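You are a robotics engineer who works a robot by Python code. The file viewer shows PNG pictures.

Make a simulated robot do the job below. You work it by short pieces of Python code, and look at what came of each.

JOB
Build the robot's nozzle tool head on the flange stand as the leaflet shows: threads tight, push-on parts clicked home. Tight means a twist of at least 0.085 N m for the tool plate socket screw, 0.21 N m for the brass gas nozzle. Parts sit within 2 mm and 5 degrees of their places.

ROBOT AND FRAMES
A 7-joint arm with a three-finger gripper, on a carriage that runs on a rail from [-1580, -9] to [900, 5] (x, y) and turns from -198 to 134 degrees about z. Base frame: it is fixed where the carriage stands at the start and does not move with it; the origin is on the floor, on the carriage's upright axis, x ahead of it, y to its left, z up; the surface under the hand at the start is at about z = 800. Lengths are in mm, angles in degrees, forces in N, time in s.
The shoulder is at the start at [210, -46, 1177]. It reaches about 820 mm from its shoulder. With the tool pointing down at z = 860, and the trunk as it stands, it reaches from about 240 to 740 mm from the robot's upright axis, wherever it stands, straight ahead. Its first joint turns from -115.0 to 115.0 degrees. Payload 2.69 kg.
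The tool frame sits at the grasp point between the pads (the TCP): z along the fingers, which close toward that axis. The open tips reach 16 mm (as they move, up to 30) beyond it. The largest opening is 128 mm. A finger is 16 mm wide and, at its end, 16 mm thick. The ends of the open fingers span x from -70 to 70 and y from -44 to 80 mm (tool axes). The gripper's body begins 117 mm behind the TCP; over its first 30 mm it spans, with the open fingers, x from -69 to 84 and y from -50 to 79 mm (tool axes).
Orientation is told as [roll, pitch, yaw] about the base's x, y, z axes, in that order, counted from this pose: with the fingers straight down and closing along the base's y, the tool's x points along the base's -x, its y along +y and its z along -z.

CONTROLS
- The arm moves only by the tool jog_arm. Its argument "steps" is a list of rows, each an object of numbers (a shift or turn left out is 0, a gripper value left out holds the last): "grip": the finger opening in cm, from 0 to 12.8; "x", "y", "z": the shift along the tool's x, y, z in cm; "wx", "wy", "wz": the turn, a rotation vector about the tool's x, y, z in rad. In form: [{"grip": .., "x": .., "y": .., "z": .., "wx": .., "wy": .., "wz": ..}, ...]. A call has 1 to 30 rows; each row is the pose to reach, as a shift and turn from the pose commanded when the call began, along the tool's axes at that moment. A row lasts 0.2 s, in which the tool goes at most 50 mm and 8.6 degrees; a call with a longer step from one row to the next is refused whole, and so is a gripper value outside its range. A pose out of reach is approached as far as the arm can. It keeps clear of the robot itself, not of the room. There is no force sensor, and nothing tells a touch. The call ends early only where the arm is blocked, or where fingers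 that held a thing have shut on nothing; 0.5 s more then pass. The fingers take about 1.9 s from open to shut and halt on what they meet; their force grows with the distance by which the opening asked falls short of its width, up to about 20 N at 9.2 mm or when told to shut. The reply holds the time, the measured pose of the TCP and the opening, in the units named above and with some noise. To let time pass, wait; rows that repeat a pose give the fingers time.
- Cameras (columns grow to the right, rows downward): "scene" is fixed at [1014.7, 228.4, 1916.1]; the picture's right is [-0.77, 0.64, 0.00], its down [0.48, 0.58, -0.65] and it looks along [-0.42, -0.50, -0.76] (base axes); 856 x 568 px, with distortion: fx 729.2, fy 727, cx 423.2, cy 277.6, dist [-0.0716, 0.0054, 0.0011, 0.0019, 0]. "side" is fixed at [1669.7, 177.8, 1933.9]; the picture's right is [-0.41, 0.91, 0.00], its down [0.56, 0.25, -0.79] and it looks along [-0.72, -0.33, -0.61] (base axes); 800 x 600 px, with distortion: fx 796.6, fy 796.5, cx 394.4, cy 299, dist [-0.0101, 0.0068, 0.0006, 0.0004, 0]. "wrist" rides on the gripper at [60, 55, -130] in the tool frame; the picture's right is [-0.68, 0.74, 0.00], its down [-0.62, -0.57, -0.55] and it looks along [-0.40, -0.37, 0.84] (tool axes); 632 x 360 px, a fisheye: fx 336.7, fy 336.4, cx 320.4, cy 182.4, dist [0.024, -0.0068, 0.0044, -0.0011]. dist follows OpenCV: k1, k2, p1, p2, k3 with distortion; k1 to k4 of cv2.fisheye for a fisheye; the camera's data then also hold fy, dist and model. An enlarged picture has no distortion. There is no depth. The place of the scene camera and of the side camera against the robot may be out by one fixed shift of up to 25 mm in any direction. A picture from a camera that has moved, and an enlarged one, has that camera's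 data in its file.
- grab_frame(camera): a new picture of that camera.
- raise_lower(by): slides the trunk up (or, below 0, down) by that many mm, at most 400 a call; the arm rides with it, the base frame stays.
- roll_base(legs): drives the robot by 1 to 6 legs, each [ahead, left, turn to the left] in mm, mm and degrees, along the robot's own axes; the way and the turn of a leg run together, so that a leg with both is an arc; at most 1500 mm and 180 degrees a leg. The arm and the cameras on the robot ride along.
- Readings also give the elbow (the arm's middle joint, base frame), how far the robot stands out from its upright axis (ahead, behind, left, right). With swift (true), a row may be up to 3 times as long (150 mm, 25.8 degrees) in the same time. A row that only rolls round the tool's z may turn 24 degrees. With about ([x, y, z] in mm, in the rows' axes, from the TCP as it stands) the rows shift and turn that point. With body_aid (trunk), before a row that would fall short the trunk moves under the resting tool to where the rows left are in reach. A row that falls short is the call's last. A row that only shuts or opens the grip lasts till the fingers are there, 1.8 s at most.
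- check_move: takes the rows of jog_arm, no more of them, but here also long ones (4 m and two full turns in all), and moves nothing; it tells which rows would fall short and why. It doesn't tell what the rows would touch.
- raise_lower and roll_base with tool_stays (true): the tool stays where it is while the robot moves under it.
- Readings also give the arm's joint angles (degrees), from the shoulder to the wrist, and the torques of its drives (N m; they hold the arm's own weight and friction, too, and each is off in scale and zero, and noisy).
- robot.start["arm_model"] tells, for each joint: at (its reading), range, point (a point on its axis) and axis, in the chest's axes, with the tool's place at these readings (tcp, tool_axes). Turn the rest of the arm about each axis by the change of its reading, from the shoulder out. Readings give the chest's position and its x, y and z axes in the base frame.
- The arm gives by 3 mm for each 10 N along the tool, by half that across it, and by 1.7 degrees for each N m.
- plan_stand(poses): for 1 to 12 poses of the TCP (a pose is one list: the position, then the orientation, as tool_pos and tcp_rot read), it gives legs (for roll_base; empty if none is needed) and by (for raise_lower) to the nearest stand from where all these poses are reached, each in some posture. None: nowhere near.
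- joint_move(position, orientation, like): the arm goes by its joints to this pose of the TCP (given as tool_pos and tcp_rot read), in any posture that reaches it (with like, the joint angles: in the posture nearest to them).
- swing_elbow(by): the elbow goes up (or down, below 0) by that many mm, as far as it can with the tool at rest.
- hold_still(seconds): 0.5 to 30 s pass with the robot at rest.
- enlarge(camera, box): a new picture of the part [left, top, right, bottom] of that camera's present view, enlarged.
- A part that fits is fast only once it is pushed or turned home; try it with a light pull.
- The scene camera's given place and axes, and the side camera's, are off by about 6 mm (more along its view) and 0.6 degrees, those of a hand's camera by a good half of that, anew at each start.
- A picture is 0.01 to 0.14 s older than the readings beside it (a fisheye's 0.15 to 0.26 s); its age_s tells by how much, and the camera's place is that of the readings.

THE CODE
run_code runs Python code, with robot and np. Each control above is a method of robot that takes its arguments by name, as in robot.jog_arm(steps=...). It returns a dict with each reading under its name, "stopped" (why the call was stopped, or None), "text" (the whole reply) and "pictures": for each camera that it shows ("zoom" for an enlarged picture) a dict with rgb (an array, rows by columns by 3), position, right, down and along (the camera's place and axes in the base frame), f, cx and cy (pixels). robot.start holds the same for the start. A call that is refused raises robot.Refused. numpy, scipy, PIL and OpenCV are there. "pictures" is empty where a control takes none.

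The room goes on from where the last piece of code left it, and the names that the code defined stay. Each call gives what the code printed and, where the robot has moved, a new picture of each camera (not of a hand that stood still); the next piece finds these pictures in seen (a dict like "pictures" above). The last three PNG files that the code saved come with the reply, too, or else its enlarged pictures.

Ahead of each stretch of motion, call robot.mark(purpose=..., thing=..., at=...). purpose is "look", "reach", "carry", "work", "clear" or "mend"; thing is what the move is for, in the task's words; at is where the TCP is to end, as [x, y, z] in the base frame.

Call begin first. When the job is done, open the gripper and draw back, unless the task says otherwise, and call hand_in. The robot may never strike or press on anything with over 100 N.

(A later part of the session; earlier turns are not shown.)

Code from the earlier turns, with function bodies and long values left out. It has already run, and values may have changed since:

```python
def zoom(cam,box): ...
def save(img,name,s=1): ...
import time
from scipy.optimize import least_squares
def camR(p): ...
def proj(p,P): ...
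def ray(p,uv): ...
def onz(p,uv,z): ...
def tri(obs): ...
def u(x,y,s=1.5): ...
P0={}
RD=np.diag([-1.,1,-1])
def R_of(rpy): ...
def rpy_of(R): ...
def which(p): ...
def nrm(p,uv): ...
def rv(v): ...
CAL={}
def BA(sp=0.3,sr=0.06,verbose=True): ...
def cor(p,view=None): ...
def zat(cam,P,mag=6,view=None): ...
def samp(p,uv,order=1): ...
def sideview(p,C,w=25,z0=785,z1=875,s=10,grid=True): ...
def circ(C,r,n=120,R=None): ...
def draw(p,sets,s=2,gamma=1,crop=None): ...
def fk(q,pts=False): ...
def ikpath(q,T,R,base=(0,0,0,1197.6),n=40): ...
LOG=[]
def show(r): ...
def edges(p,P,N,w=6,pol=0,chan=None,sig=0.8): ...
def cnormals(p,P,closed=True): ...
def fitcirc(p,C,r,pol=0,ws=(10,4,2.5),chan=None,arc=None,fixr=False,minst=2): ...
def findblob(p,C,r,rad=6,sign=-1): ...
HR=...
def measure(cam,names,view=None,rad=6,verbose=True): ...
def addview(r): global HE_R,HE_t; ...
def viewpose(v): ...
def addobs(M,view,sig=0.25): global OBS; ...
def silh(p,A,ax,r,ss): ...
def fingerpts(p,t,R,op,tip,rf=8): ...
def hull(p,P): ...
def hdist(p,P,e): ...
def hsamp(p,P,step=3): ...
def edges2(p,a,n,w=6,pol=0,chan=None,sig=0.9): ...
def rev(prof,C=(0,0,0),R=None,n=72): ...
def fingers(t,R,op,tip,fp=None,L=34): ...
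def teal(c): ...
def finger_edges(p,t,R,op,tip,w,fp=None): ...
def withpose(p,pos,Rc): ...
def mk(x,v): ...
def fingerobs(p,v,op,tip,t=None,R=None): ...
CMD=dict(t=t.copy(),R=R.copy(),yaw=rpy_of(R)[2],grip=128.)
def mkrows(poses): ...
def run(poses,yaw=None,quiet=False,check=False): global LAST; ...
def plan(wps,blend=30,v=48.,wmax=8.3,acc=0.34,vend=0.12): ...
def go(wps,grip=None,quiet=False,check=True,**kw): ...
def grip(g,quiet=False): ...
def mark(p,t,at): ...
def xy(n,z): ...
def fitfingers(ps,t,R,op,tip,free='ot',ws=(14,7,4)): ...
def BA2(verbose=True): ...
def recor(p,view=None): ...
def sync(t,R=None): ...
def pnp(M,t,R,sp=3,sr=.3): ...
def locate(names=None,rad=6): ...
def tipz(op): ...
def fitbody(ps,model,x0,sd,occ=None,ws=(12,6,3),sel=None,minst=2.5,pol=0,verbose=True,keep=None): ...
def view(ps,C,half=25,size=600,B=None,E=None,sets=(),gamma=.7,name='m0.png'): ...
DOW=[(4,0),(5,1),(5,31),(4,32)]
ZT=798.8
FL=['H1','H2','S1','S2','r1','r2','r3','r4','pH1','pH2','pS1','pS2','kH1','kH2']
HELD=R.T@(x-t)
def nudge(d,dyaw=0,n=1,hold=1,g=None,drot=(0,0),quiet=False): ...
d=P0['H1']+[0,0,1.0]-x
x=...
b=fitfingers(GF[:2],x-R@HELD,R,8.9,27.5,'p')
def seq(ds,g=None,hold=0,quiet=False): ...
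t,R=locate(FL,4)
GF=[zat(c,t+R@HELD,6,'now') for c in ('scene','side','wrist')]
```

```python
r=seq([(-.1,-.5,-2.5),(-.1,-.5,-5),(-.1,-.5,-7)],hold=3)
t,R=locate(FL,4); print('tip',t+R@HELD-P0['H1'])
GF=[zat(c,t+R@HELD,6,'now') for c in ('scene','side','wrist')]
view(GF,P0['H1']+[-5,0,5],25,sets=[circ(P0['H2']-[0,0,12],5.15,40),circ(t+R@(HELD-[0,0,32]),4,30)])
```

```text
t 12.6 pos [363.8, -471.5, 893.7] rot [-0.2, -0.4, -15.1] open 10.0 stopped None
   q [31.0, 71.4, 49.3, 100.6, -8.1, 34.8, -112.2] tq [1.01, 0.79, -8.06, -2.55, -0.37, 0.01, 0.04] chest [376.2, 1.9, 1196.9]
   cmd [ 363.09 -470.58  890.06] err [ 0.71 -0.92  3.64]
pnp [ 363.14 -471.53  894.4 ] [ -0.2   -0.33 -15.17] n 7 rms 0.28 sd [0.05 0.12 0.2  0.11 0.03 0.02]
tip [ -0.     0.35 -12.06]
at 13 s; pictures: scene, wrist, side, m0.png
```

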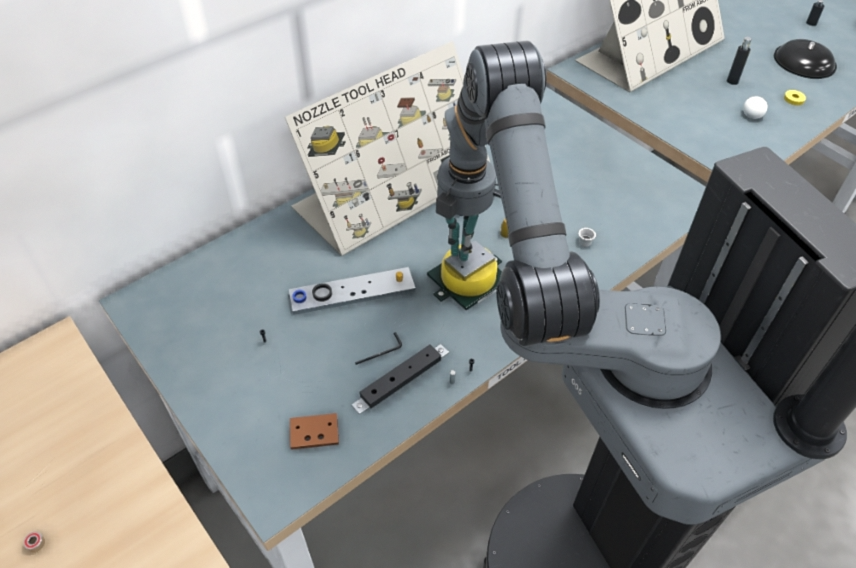

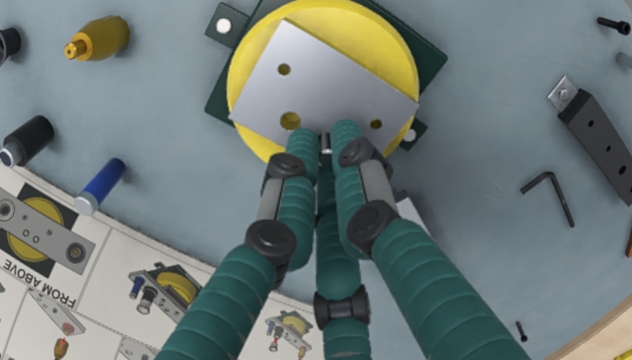

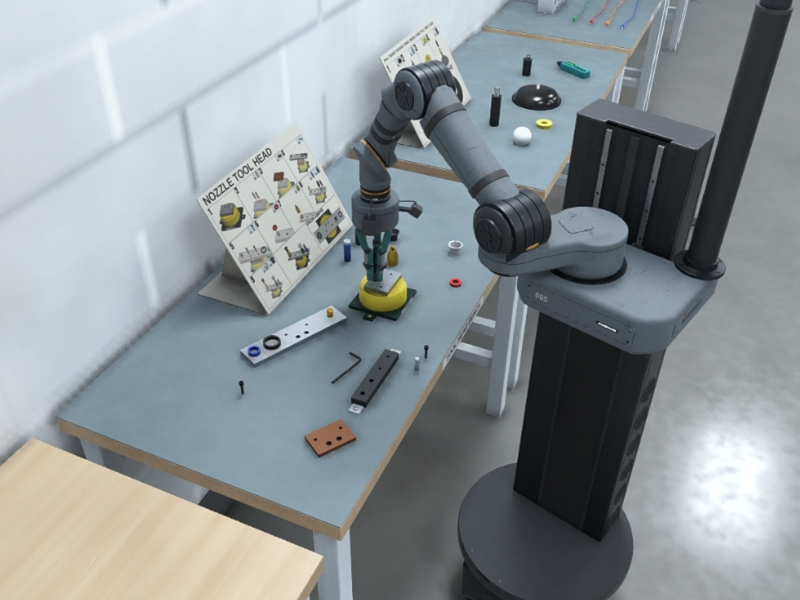

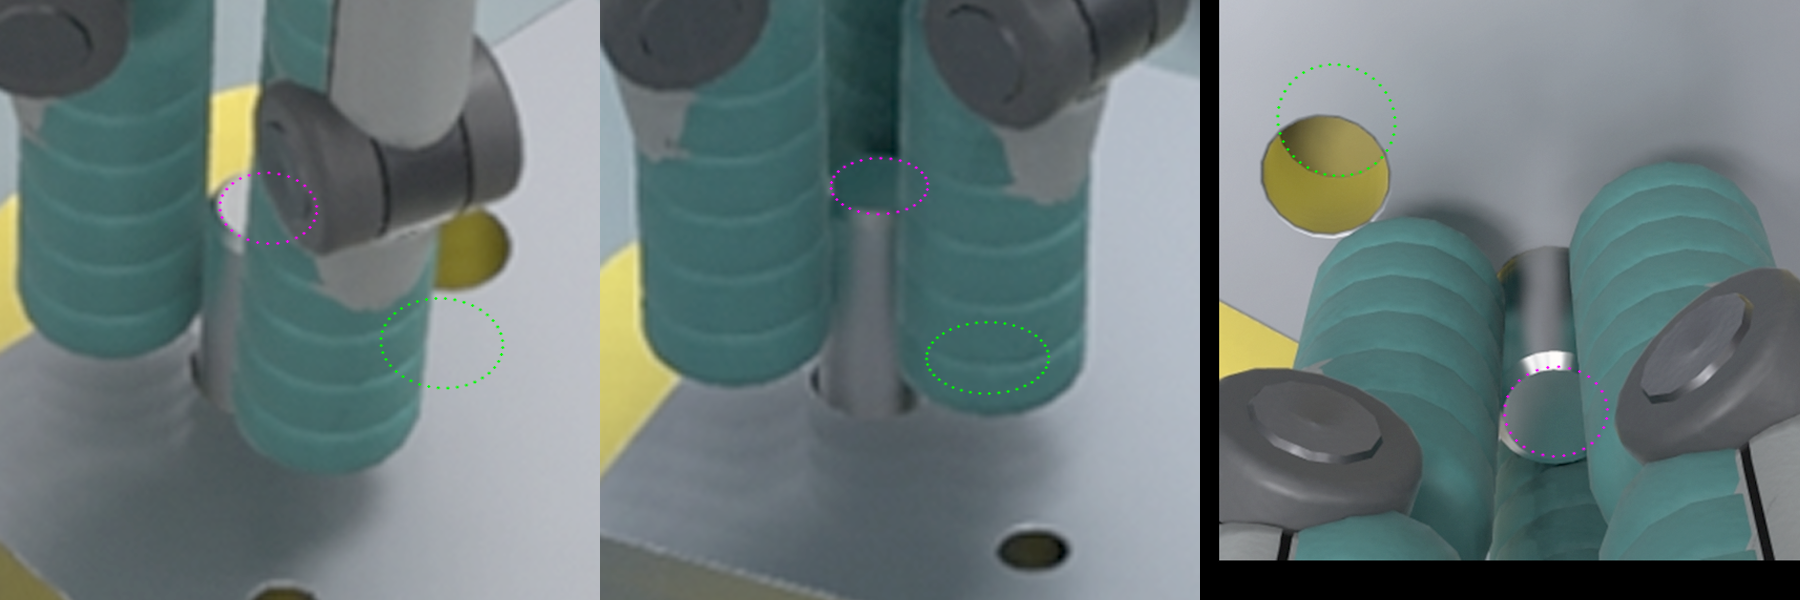

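```python
r=seq([(0,0,3),(0,0,5.3)],hold=3)
t,R=locate(FL,4); print('tip',t+R@HELD-P0['H1'])
save(np.zeros((8,8,3)),'m0.png')
```

```text
t 13.7 pos [363.4, -471.0, 896.3] rot [-0.1, -0.3, -15.1] open 10.0 stopped None
   q [30.9, 71.5, 49.0, 100.8, -8.4, 34.9, -111.9] tq [-0.04, -0.12, -9.88, -2.79, -0.12, 0.42, 0.03] chest [375.1, 2.1, 1198.2]
   cmd [ 363.09 -470.58  895.36] err [ 0.31 -0.42  0.94]
pnp [ 363.58 -471.59  895.69] [ -0.14  -0.16 -15.18] n 7 rms 0.33 sd [0.05 0.12 0.21 0.11 0.03 0.02]
tip [  0.31   0.38 -10.76]
at 14 s; pictures: scene, wrist, side, m0.png
```

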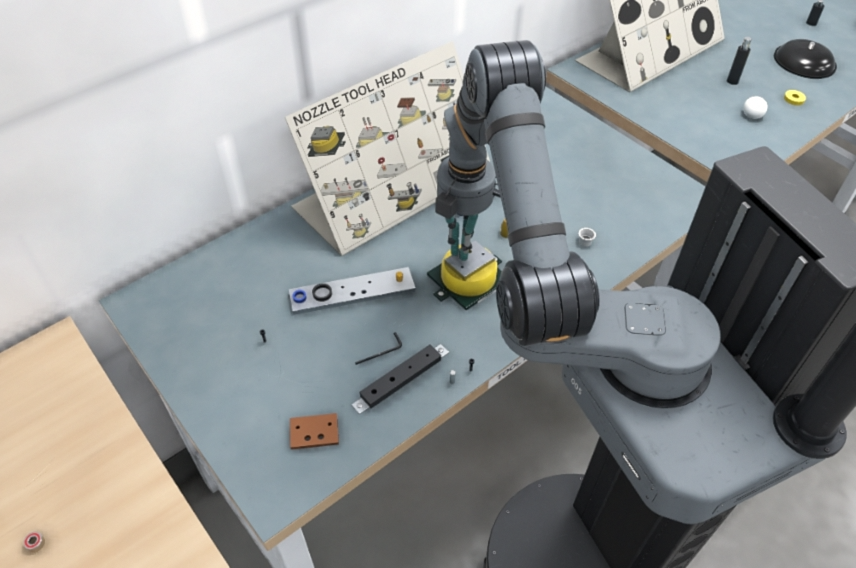

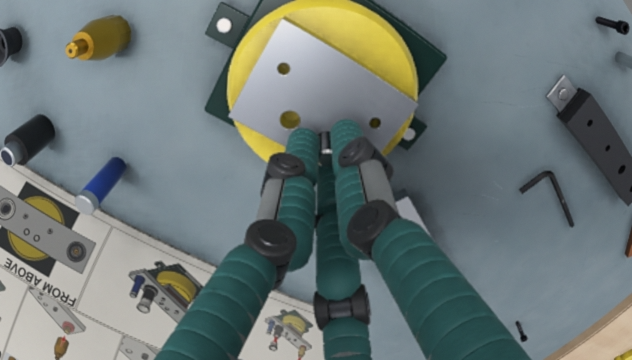

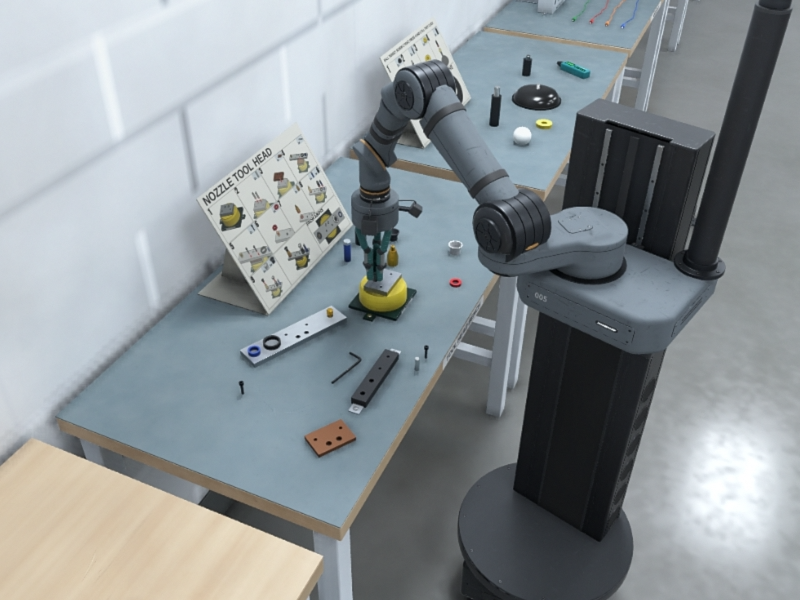

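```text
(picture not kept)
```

```python
r=seq([(-.1,-.3,-4),(-.1,-.3,-8),(-.1,-.3,-8.5),(-.1,-.3,-8.5),(-.1,-.3,-2.5)],g=26,quiet=True)
def go(wps,grip=None,hold=0,quiet=False,check=True,**kw):
    ps,y=plan(wps,**kw)
    ps+=[(ps[-1][0],ps[-1][1],None)]*hold
    if grip is not None: ps.append((ps[-1][0],ps[-1][1],grip))
    return run(ps,y,quiet,check)
CMD['t']+=[0.1,-0.6,0.4]
mark('reach','second dowel pin',xy('dow2',846))
r=go([(xy(CMD['t'],935),None,None),(xy('dow2',915),-22,None),(xy('dow2',852),-22,None)],blend=[22,35],hold=2)
for n in ('H1',): HR.pop(n)
t,R=locate(None,4); print('off',t+R@[0,0,25]-P0['dow2'])
GF=[zat(c,P0['dow2'],6,'now') for c in ('scene','side','wrist')]
f=fitcirc(GF[2],P0['dow2'],4,ws=(6,4,3),fixr=True); print(f[0]-P0['dow2'],f[1:])
view(GF,P0['dow2'],40,sets=[circ(P0['dow2'],4,30)])
```

```text
t 18.0 pos [534.9, -293.4, 851.7] rot [-0.3, -0.1, -21.9] open 25.6 stopped None
   q [-8.6, 95.1, 47.5, 133.7, 0.0, -1.7, -79.0] tq [-0.13, 0.13, -8.03, -0.96, -0.07, -0.01, 0.02] chest [375.2, 2.4, 1198.3]
   cmd [ 536.99 -293.58  852.  ] err [-2.09  0.18 -0.3 ]
pnp [ 535.27 -293.38  852.36] [ -0.34   0.04 -21.97] n 7 rms 0.33 sd [0.19 0.09 0.06 0.02 0.02 0.03]
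off [-1.79  0.08 -3.38]
[ 0.45 -0.07  0.  ] (np.float64(4.0), np.float64(0.015928563188619904), np.float64(0.8111111111111111))
at 18 s; pictures: scene, wrist, side, m0.png
```

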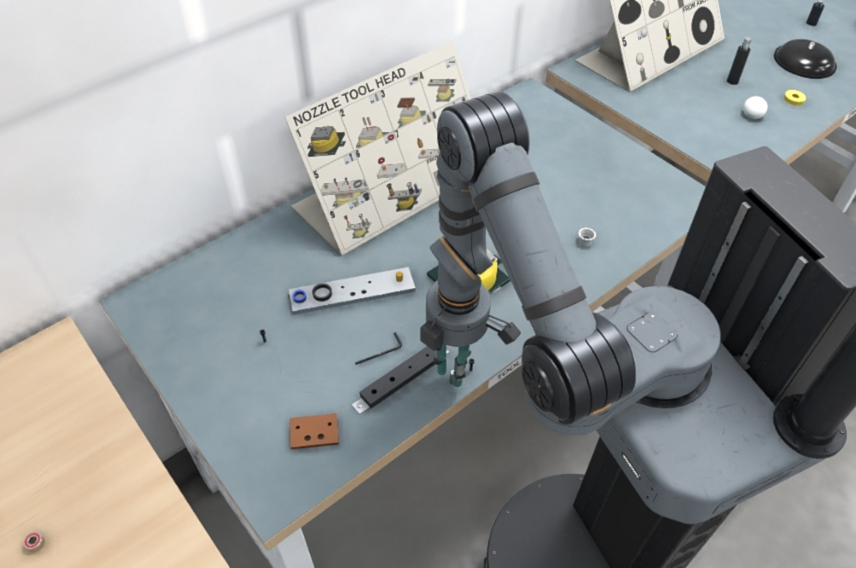

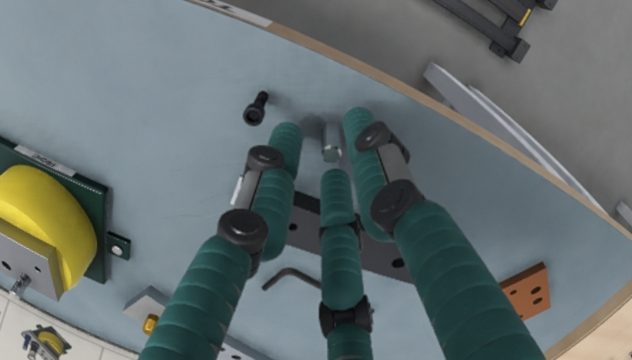

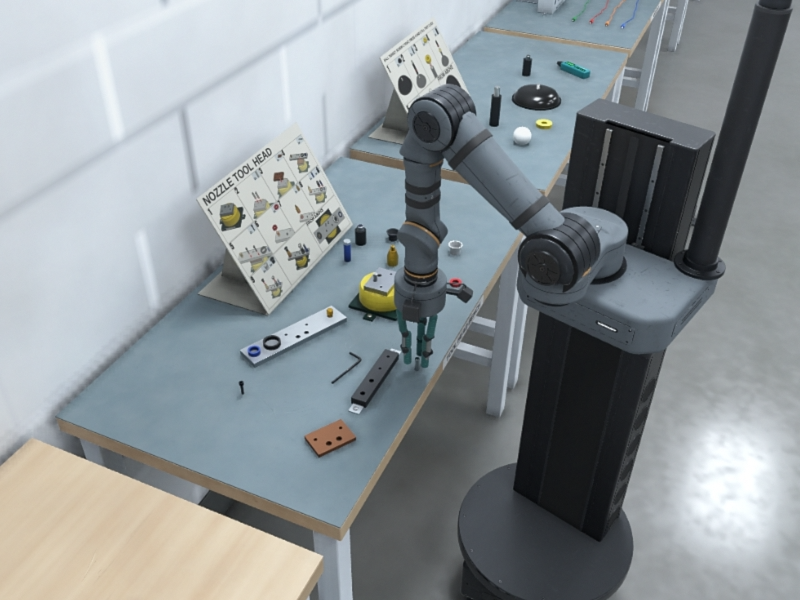

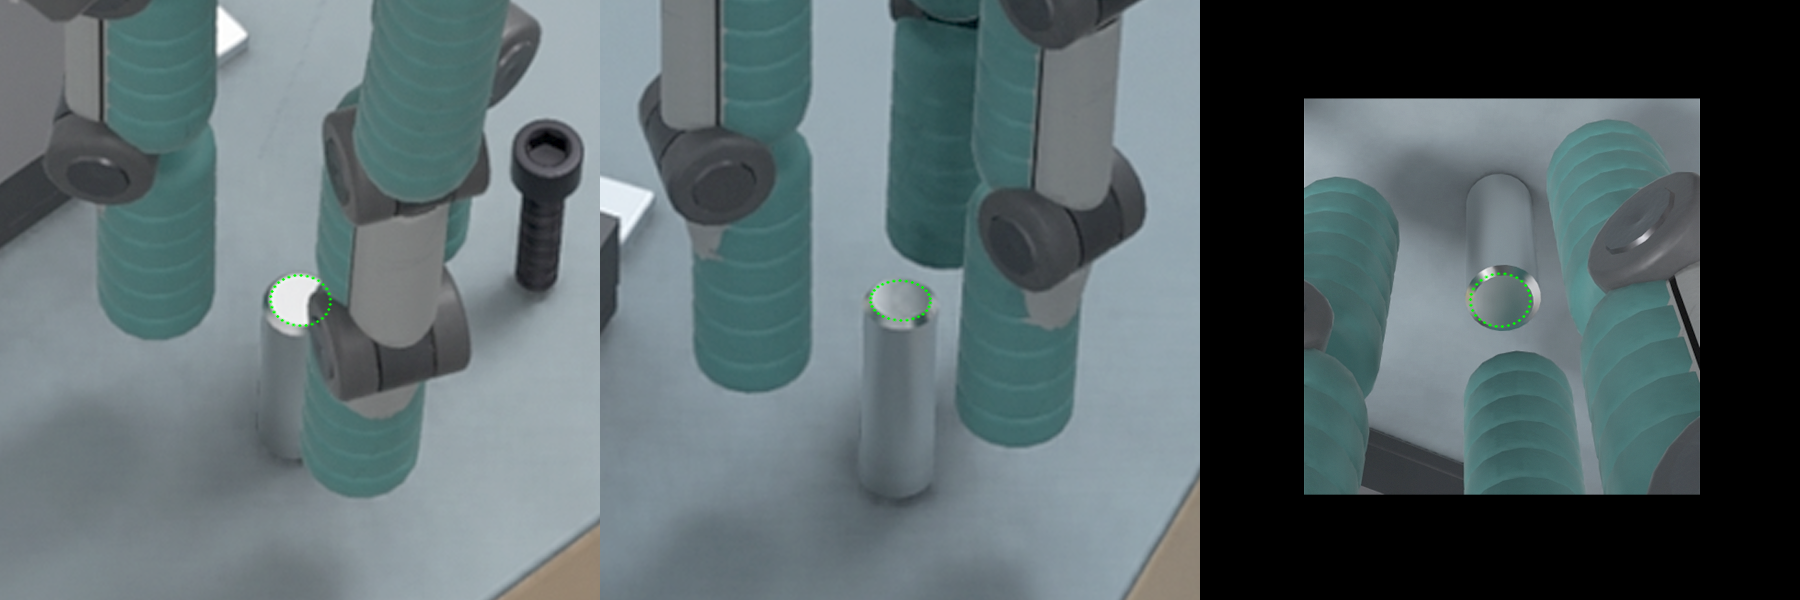

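```python
r=seq([(1.9,-.1,-3.5),(2.1,-.15,-6)],g=0)
t,R=locate(None,4); print('off',t+R@[0,0,25]-P0['dow2'])
assert 8<r['opening']<11.5
HELD=np.array([0,0,t[2]-ZT-.2])
mark('carry','second dowel pin',xy('H2',895))
r=go([(xy(CMD['t'],945),None,None),(xy('H2',945),None,None),(xy('H2',859.15+HELD[2]+2.5),None,None)],blend=[50,22],hold=3)
t,R=locate(FL[2:],4); print('tip',t+R@HELD-P0['H2'])
GF=[zat(c,t+R@HELD,6,'now') for c in ('scene','side','wrist')]
x=fitbody(GF,lambda x:[rev(DOW,x,R@RD)],t+R@HELD,[2,2,1],occ=fingers(t,R,8.8,27.5,L=70)+[rev(DOW,P0['H1']-[0,0,12])],ws=(5,3,2)); print(x-P0['H2'])
view(GF,P0['H2']+[5,0,3],28,B=fitbody.B,sets=[circ(P0['H2'],5.15,40),circ(P0['H1']+[0,0,20],4,30)])
```

```text
t 19.4 pos [539.8, -292.8, 846.6] rot [-0.3, -0.1, -21.8] open 10.1 stopped None
   q [-8.6, 94.4, 48.7, 133.6, -1.5, -3.0, -76.3] tq [0.07, 0.24, -7.95, -0.78, 0.02, 0.07, 0.06] chest [375.3, 2.2, 1198.3]
   cmd [ 539.09 -293.73  846.  ] err [0.71 0.93 0.6 ]
pnp [ 538.93 -292.79  846.66] [ -0.33  -0.1  -21.84] n 6 rms 0.23 sd [0.24 0.1  0.21 0.1  0.03 0.04]
off [ 1.93  0.64 -9.07]
t 22.6 pos [340.8, -472.7, 911.4] rot [-0.3, -0.1, -21.8] open 10.1 stopped None
   q [36.4, 68.0, 46.4, 102.1, -9.0, 36.3, -107.4] tq [-0.03, 0.18, -10.08, -3.68, 0.03, 0.05, 0.04] chest [374.7, 1.9, 1198.7]
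   cmd [ 341.42 -472.2   909.31] err [-0.62 -0.5   2.09]
pnp [ 340.9  -472.26  910.64] [ -0.3   -0.09 -21.87] n 7 rms 0.35 sd [0.04 0.06 0.15 0.02 0.03 0.01]
tip [-0.55 -0.33  3.84]
fit [ 341.01 -472.75  863.47] d [ 0.13 -0.22  0.5 ] med 0.046 [('scene', 46), ('side', 41), ('wrist', 41)]
[-0.41 -0.55  4.34]
at 23 s; pictures: scene, wrist, side, m0.png
```

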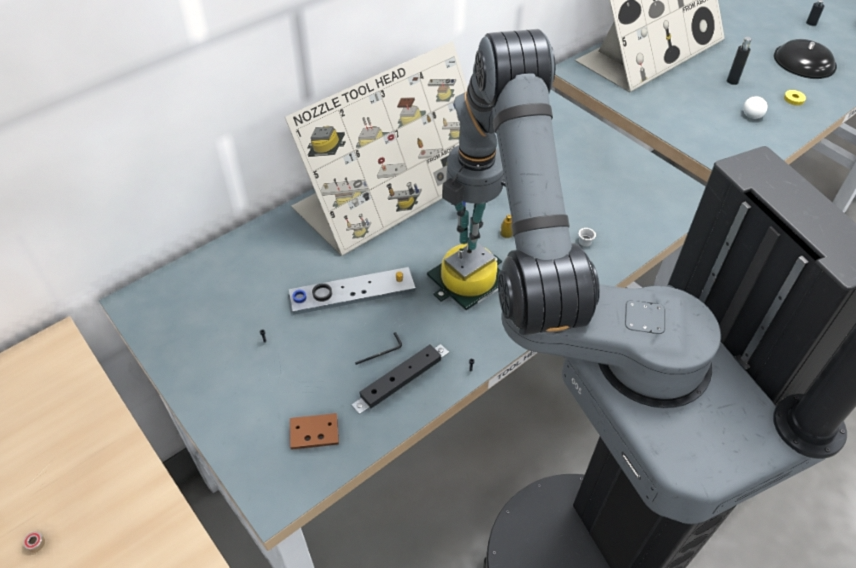

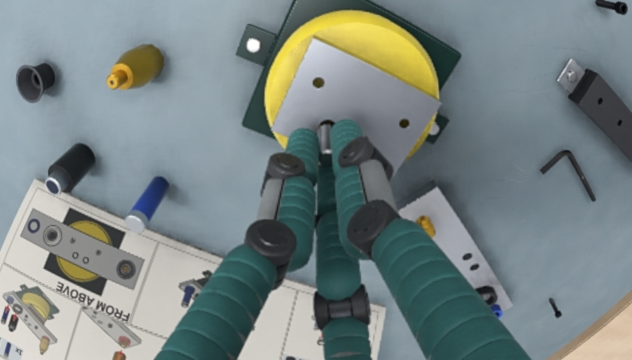

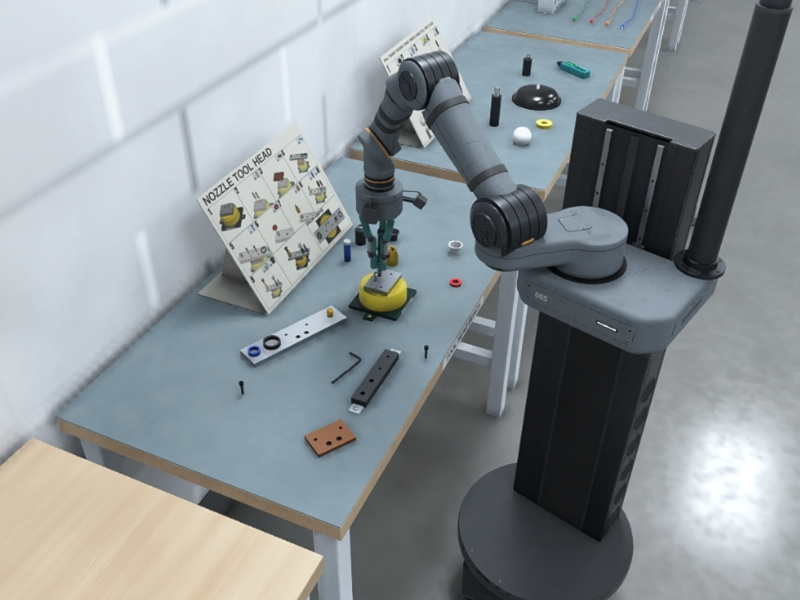

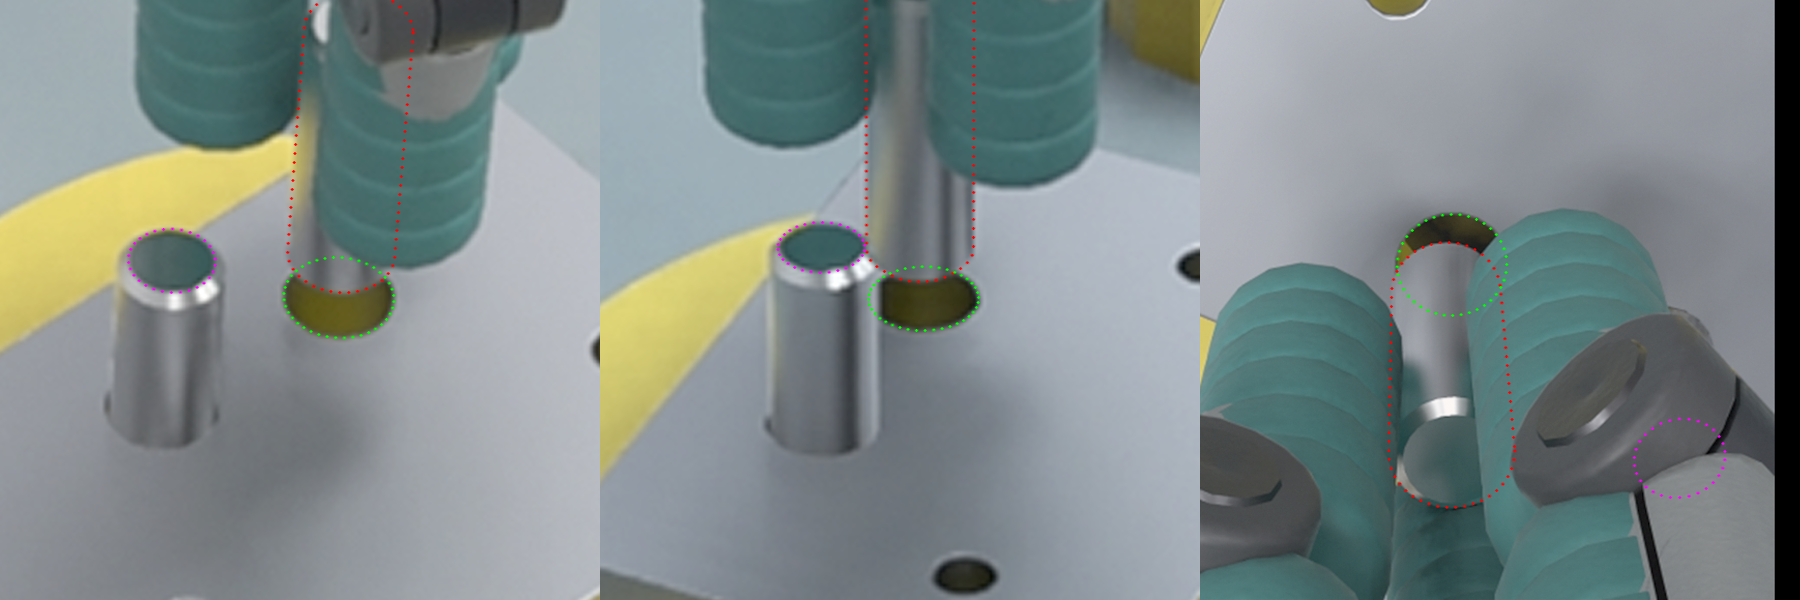

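```python
def fkw(r):
    T,R=fk(r['joint angles']); Rb=np.array(r['chest axes']).T
    return Rb@T+[375.5,2.3,1197.7],rpy_of(Rb@R)
for l in LOG: print(l['time'],*fkw(l),l['tool_pos'],l['tcp_rot'])
HELD=R.T@(x-t)
mark('work','second dowel pin into the flange',xy('H2',894.5))
r=seq([(.4,.5,-2.5),(.4,.5,-4)],hold=3)
t,R=locate(FL[2:],4); print('tip',t+R@HELD-P0['H2'])
save(np.zeros((8,8,3)),'m0.png')
```

```text
3.0 [ 449.47 -360.61 1088.03] [ -0.07  -0.04 -15.2 ] [449.1, -360.9, 1088.0] [-0.2, 0.1, -15.2]
5.0 [ 441.71 -368.88  875.17] [  0.08   0.22 -15.2 ] [441.6, -368.9, 874.8] [0.1, 0.2, -15.2]
6.2 [ 439.22 -367.14  846.75] [ -0.11  -0.26 -14.69] [439.0, -367.7, 847.3] [-0.1, -0.3, -14.7]
7.2 [ 439.22 -367.1   846.7 ] [ -0.11  -0.26 -14.69] [438.9, -367.9, 847.3] [-0.1, -0.3, -14.7]
9.3 [ 363.47 -473.02  911.28] [ -0.08  -0.27 -15.1 ] [362.6, -472.8, 910.3] [0.1, -0.3, -15.2]
9.8 [ 363.36 -471.91  908.03] [ -0.08  -0.27 -15.22] [364.5, -472.0, 907.2] [0.1, -0.3, -15.2]
11.3 [ 363.16 -471.27  898.15] [ -0.05  -0.3  -15.16] [362.9, -472.2, 896.2] [0.1, -0.3, -15.2]
12.6 [ 363.47 -472.01  894.61] [ -0.21  -0.37 -15.05] [363.8, -471.5, 893.7] [-0.2, -0.4, -15.1]
13.7 [ 363.33 -470.9   895.81] [ -0.15  -0.24 -15.15] [363.4, -471.0, 896.3] [-0.1, -0.3, -15.1]
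15.4 [ 363.06 -470.86  894.08] [ -0.06   0.07 -15.13] [364.0, -471.0, 894.2] [0.0, 0.0, -15.2]
18.0 [ 535.03 -293.19  852.18] [ -0.28  -0.06 -21.9 ] [534.9, -293.4, 851.7] [-0.3, -0.1, -21.9]
19.4 [ 538.83 -292.99  846.65] [ -0.28  -0.16 -21.75] [539.8, -292.8, 846.6] [-0.3, -0.1, -21.8]
22.6 [ 341.1  -471.56  910.01] [ -0.23  -0.13 -21.82] [340.8, -472.7, 911.4] [-0.3, -0.1, -21.8]
t 23.7 pos [341.2, -470.5, 905.9] rot [-0.3, -0.1, -21.8] open 10.1 stopped None
   q [36.2, 68.2, 47.1, 102.2, -8.7, 35.4, -107.2] tq [-0.34, 0.11, -10.34, -3.39, -0.03, 0.05, 0.01] chest [374.7, 1.9, 1198.7]
   cmd [ 341.82 -471.7   905.31] err [-0.62  1.2   0.59]
pnp [ 341.67 -471.48  905.78] [ -0.33  -0.11 -21.85] n 7 rms 0.36 sd [0.04 0.06 0.15 0.02 0.03 0.01]
tip [ 0.37  0.21 -0.52]
at 24 s; pictures: scene, wrist, side, m0.png
```

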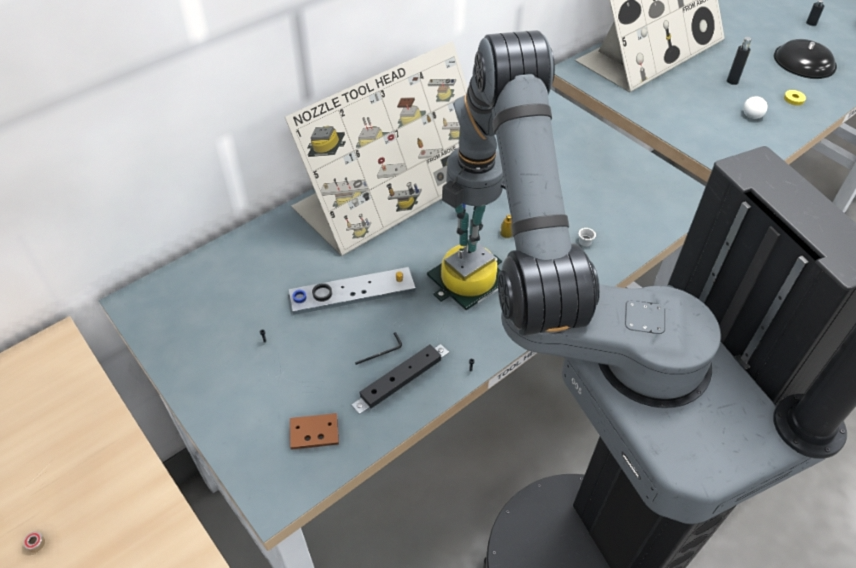

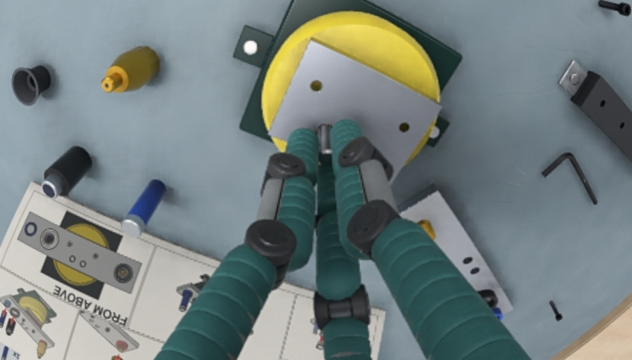

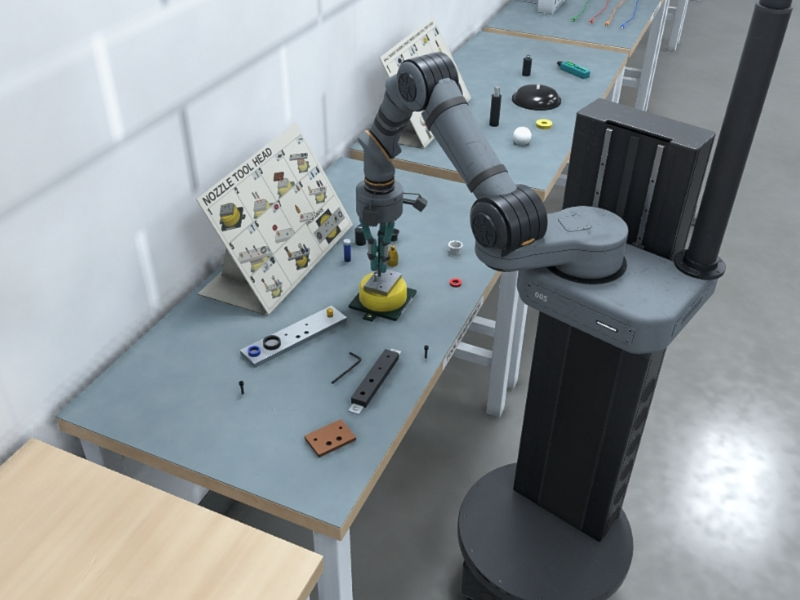

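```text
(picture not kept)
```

```python
r=seq([(-.3,-.15,-1.5),(-.3,-.15,-4),(-.3,-.15,-8),(-.3,-.15,-11.5),(-.3,-.15,-15),(-.3,-.15,-18)],hold=2)
t,R=locate(FL[2:],4); print('tip',t+R@HELD-P0['H2'])
r=seq([(0,0,4),(0,0,7.8)],hold=3)
t,R=locate(FL[2:],4); print('tip',t+R@HELD-P0['H2'])
GF=[zat(c,t+R@HELD,6,'now') for c in ('scene','side','wrist')]
view(GF,P0['H2']+[5,0,8],28,sets=[circ(t+R@(HELD-[0,0,32]),4,30),circ(P0['H1']+[0,0,20],4,30)])
```

```text
t 25.4 pos [341.2, -471.1, 893.6] rot [-0.5, -0.1, -21.8] open 10.1 stopped None
   q [36.0, 68.3, 49.2, 101.7, -8.2, 33.3, -106.5] tq [-0.01, 0.48, -6.53, -1.57, -0.02, 0.11, 0.02] chest [375.6, 3.4, 1199.1]
   cmd [ 341.52 -471.85  887.31] err [-0.32  0.75  6.29]
pnp [ 341.42 -471.85  893.88] [ -0.43  -0.02 -21.9 ] n 6 rms 0.26 sd [0.04 0.06 0.15 0.02 0.03 0.01]
tip [  0.01  -0.2  -12.42]
t 26.5 pos [341.3, -472.0, 895.3] rot [-0.2, 0.0, -21.8] open 10.1 stopped None
   q [36.1, 68.1, 48.8, 101.7, -8.6, 33.9, -106.3] tq [-0.79, -0.44, -10.38, -4.12, 0.39, 0.05, 0.13] chest [375.2, 1.3, 1199.3]
   cmd [ 341.52 -471.85  895.11] err [-0.22 -0.15  0.19]
pnp [ 341.72 -472.29  895.37] [ -0.26   0.01 -21.86] n 6 rms 0.34 sd [0.04 0.06 0.16 0.02 0.03 0.01]
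tip [  0.34  -0.51 -10.93]
at 27 s; pictures: scene, wrist, side, m0.png
```

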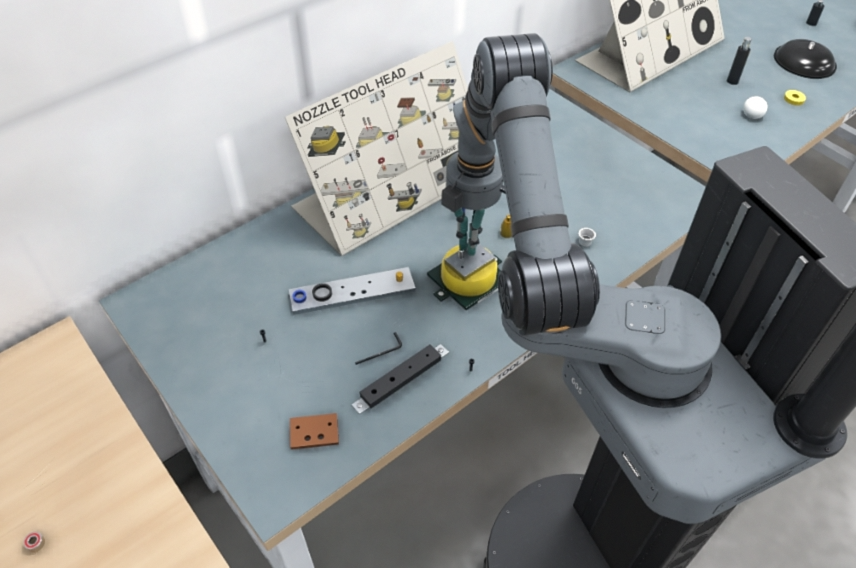

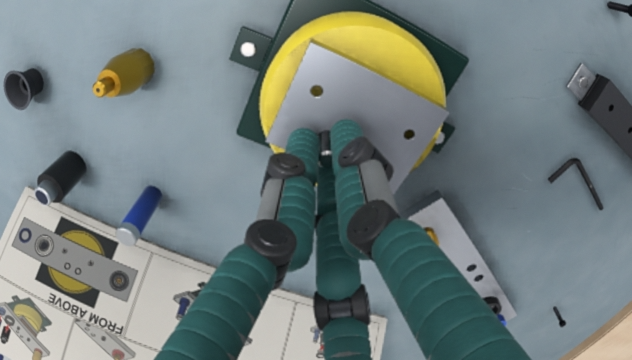

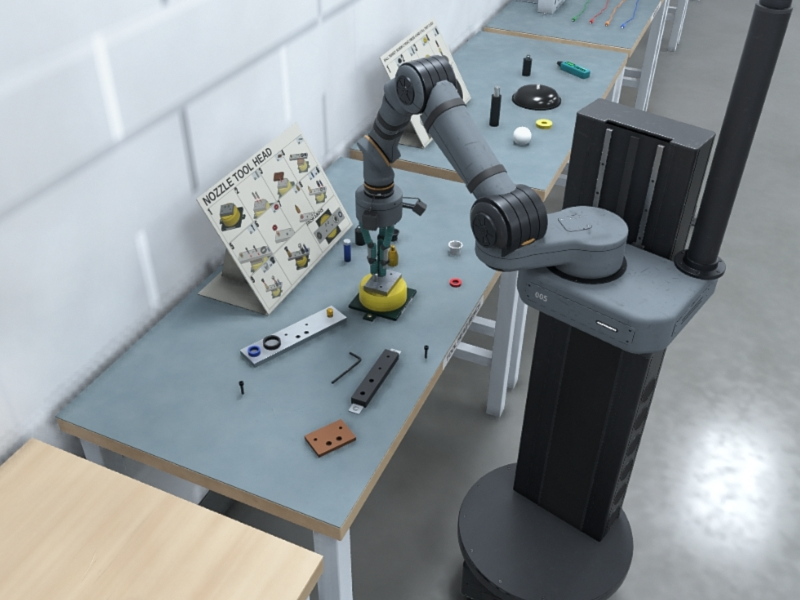

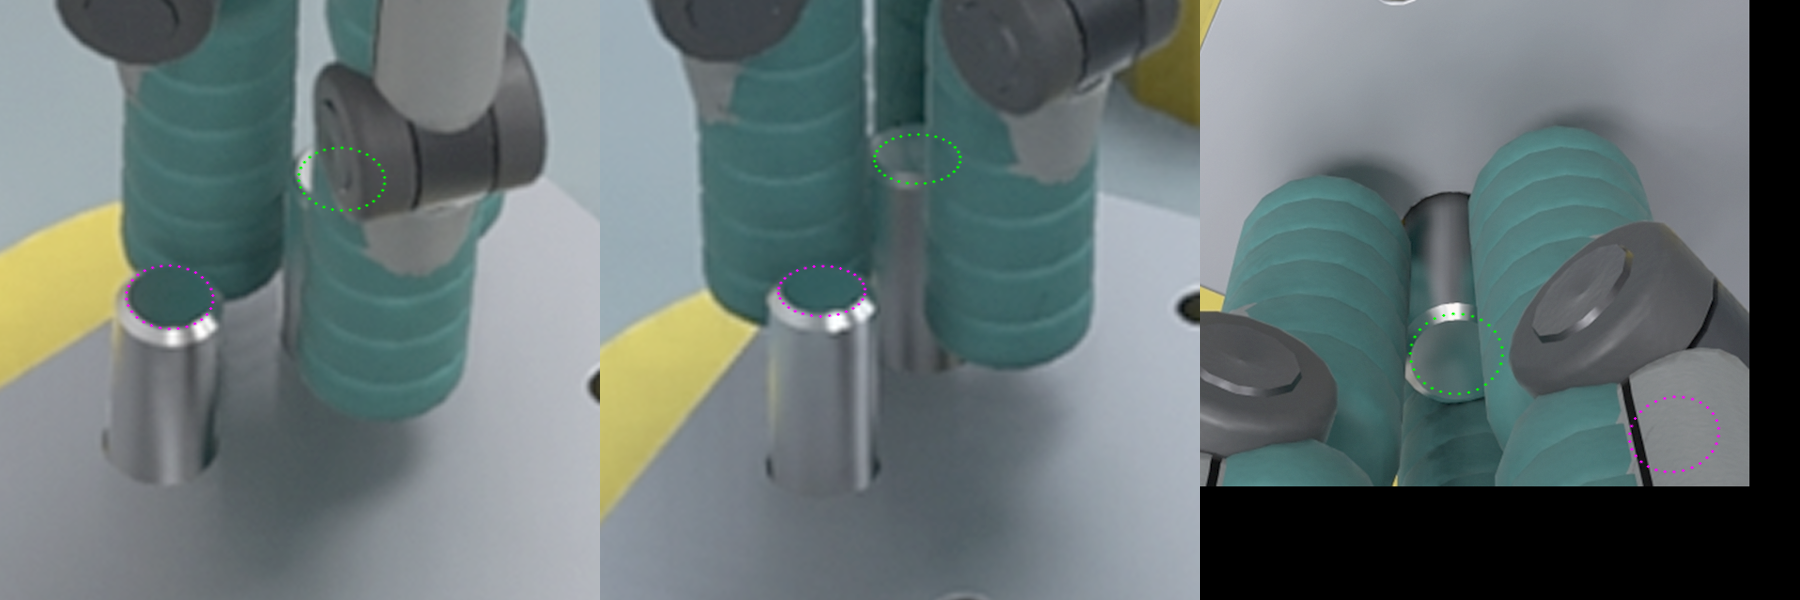

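```python
def tipz(op): return 29.85-69+np.sqrt(69**2-(op/2-22.4)**2)
PAT=dict(H1=(11,-14),H2=(-11,-14),S1=(27,8),S2=(-27,8))
def frame2(pts):
    A=np.array([PAT[k] for k in pts],float); B=np.array([v[:2] for v in pts.values()])
    a,b=A-A.mean(0),B-B.mean(0); th=np.arctan2((a[:,0]*b[:,1]-a[:,1]*b[:,0]).sum(),(a*b).sum()); R2=rv([0,0,np.degrees(th)])[:2,:2]
    return B.mean(0)-R2@A.mean(0),np.degrees(th),abs(a@R2.T-b).max()
FR={}
for pre in ('','k','p'):
    c,th,e=frame2({k:P0[pre+k] for k in PAT}); FR[pre]=(c,th); R2=rv([0,0,th])[:2,:2]
    print(pre,c,th,e,[(R2.T@(P0[pre+'c%d'%i][:2]-c)) for i in (1,2,3,4)],P0[pre+'H1'][2])
print([(n,R2.T@(P0[n][:2]-c),P0[n][2]) for n in ('stud','ringK','ringB')])
def dirv(a): return np.array([np.cos(np.radians(a)),np.sin(np.radians(a)),0])
r=seq([(0,0,-2.3)],g=22,quiet=True)
c,th=FR['k']; G=xy(c,829)+6.1*dirv(th); yk=th-90
mark('reach','brown spacer plate',G)
r=go([(xy(CMD['t'],935),None,None),(xy(CMD['t'],935)+[60,13,0],CMD['yaw']+10,None),(xy(G,900),yk,81),(xy(G,841),yk,None)],blend=[22,20,45],hold=2)
HR.pop('H2')
t,R=locate(None,4); print('off',t+R@[0,0,25]-G,fkw(r))
GF=[zat(c,xy(G,805),5 if c!='wrist' else 2.5,'now') for c in ('scene','side','wrist')]
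view(GF,xy(G,805),70)
```

```text
[ 352.33 -458.12] 0.35852269923713204 0.04114718713289278 [array([39.58, 28.81]), array([-39.74,  28.85]), array([-39.83, -28.45]), array([ 40.04, -28.54])] 859.1494061513124
k [ 783.72 -363.96] 147.96414480617625 0.04999683071539707 [array([40.01, 27.76]), array([ 39.92, -28.11]), array([-39.64, -27.96]), array([-39.91,  27.45])] 808.0349679502007
p [ 544.25 -570.28] 154.87761899670207 0.07275525583009923 [array([110.23,  27.8 ]), array([110.16, -28.02]), array([-129.77,  -27.97]), array([-130.09,   27.78])] 811.2220429014341
[('stud', array([85.45,  0.38]), np.float64(828.2500551429665)), ('ringK', array([-67.88,  -0.05]), np.float64(821.1061474229742)), ('ringB', array([-111.79,    0.35]), np.float64(820.9744470642348))]
t 31.0 pos [777.4, -361.2, 842.4] rot [-0.2, 0.1, 57.8] open 81.2 stopped None
   q [-1.2, 44.1, 55.1, 106.5, -5.3, 21.0, -121.4] tq [0.36, 0.04, -9.9, -2.68, 0.09, 0.09, 0.0] chest [375.4, 1.3, 1199.1]
   cmd [ 778.55 -360.72  841.  ] err [-1.15 -0.48  1.4 ]
pnp [ 778.09 -360.67  843.99] [-0.44  0.19 57.83] n 4 rms 0.31 sd [0.13 0.16 0.3  0.21 0.26 0.09]
off [ -0.34  -0.12 -10.01] (array([ 777.69, -360.55,  843.22]), array([-0.22,  0.11, 57.96]))
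at 31 s; pictures: scene, wrist, side, m0.png
```

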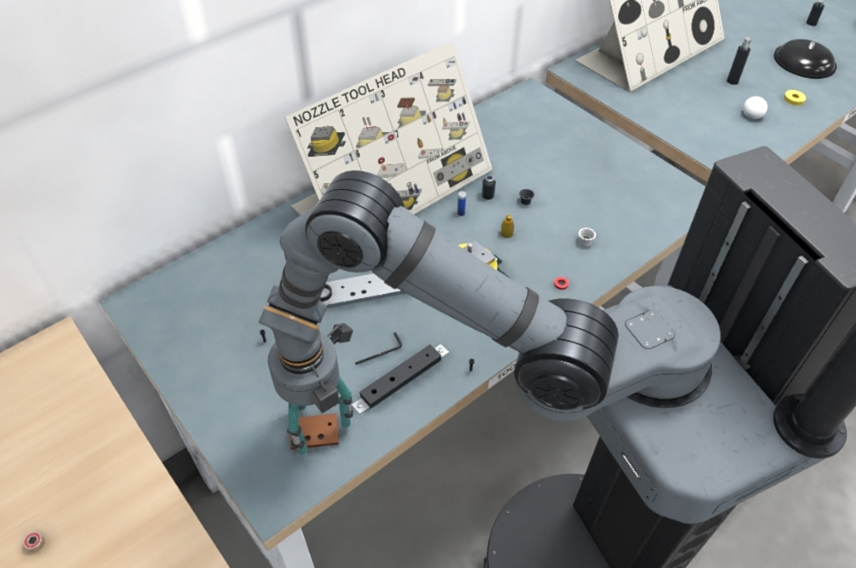

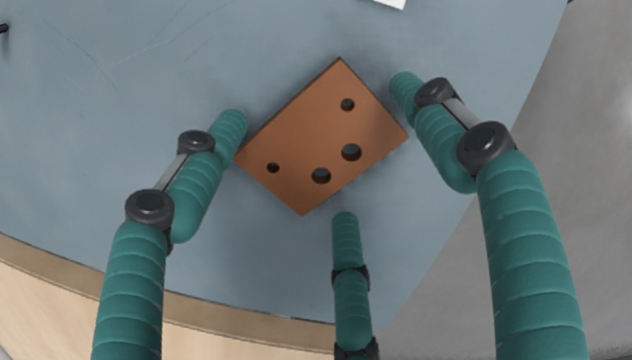

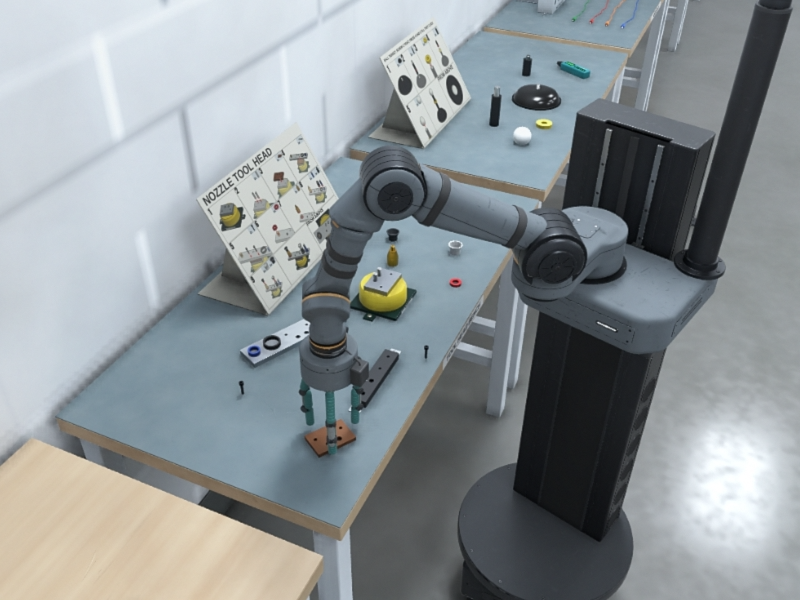

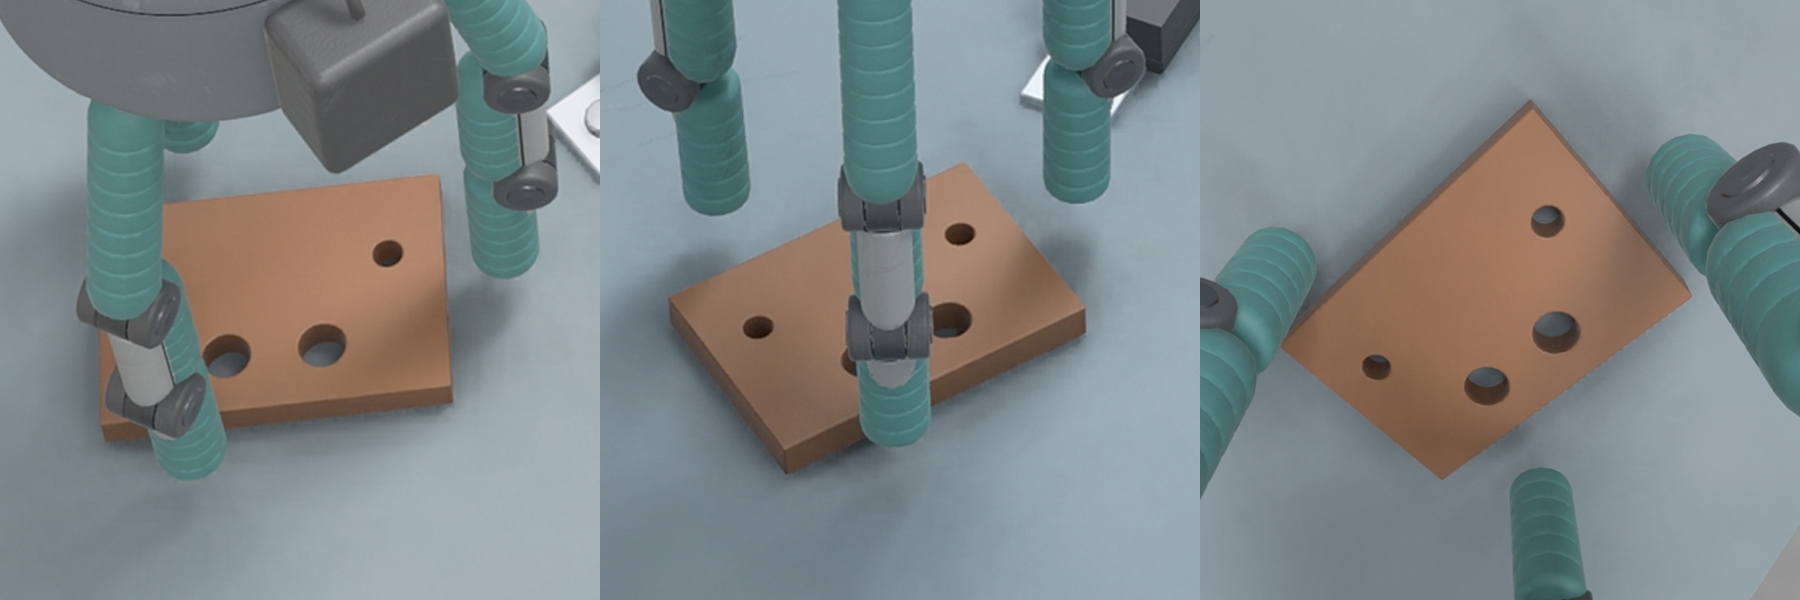

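```python
def show(r):
    T,a=fkw(r); print('t',r['time'],'fk',T,a,'rd',r['tool_pos'],'open',r['opening'],'stopped',r['stopped']); print('   q',r['joint angles'],'tq',r['joint torques'],'chest z',r['chest position'][2],r.get("joints allow a turn about the tool's z of"))
r=seq([(.4,0,-8),(.4,0,-12.6)],hold=1)
dz=829.2-fkw(r)[0][2]
r=seq([(0,0,dz)],g=0) if abs(dz)>.5 else grip(0)
def inhand(pre,t,R,c,th,z):
    """pose of a held plate's top face from its four holes in the wrist camera -> in tool axes"""
    D=[];A=[]
    CAL['tools']['tmp']=(t,R)
    for k in PAT:
        C=xy(c,z)+rv([0,0,th])@np.r_[PAT[k],0]; p=zat('wrist',C,6,'tmp'); C,sc=findblob(p,C,HRP[pre+k],4)
        f=fitcirc(p,C,HRP[pre+k],1,ws=(6,4,3)) if sc>.45 else None
        if f is None or f[3]<.6: print(k,'fail',sc); continue
        d=R.T@(f[0]-p['position']); D.append(d/np.linalg.norm(d)); A.append(np.r_[PAT[k],0])
    D=np.array(D);A=np.array(A); t0=R.T@(xy(c,z)-t); R0=R.T@rv([0,0,th])
    def res(x):
        c=A@(rv(x[3:])@R0).T+t0+x[:3]-CAL['he'][0]; L=np.linalg.norm(c,axis=1)[:,None]
        return np.r_[((c/L-D)*L/.04).ravel(),x[:2]/3,x[2]/.5,x[3:5]/1,x[5]/3]
    s=least_squares(res,np.zeros(6)); print('inhand',t0+s.x[:3],'d',s.x,'rms %.2f'%np.sqrt((s.fun**2).mean()))
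    return t0+s.x[:3],rv(s.x[3:])@R0
HRP=dict(HR)
for k in PAT: HR.pop('k'+k)
T,a=fkw(r); t,R=T,R_of(a)
KH=inhand('k',t,R,*FR['k'],808.03)
CAL['tools']['now']=(t,R)
GF=[zat(c,xy(G,805),5 if c!='wrist' else 2.5,'now') for c in ('scene','side','wrist')]
view(GF,xy(G,805),60)
```

```text
t 31.8 fk [ 778.79 -361.85  828.65] [-0.22  0.1  57.83] rd [776.9, -362.1, 829.1] open 81.2 stopped None
   q [-1.0, 43.8, 57.8, 105.1, -4.9, 19.5, -120.8] tq [0.26, -0.01, -10.24, -2.72, 0.03, 0.02, 0.08] chest z 1199.1 [300.0, -60.0]
   cmd [ 778.95 -360.72  828.4 ] err [-2.05 -1.38  0.7 ]
t 33.0 fk [ 778.97 -360.23  829.39] [-0.2   0.1  57.78] rd [779.5, -360.6, 829.1] open 66.2 stopped None
   q [-1.2, 43.9, 57.6, 105.4, -4.9, 19.4, -120.6] tq [0.04, 0.08, -10.18, -2.61, -0.08, 0.11, 0.02] chest z 1199.1 [300.0, -60.0]
   cmd [ 778.95 -360.72  828.95] err [0.55 0.12 0.15]
inhand [ 0.04 -6.56 21.7 ] d [-0.54 -0.63  0.31 -0.21  0.02 -0.51] rms 0.35
at 33 s; pictures: scene, wrist, side, m0.png
```

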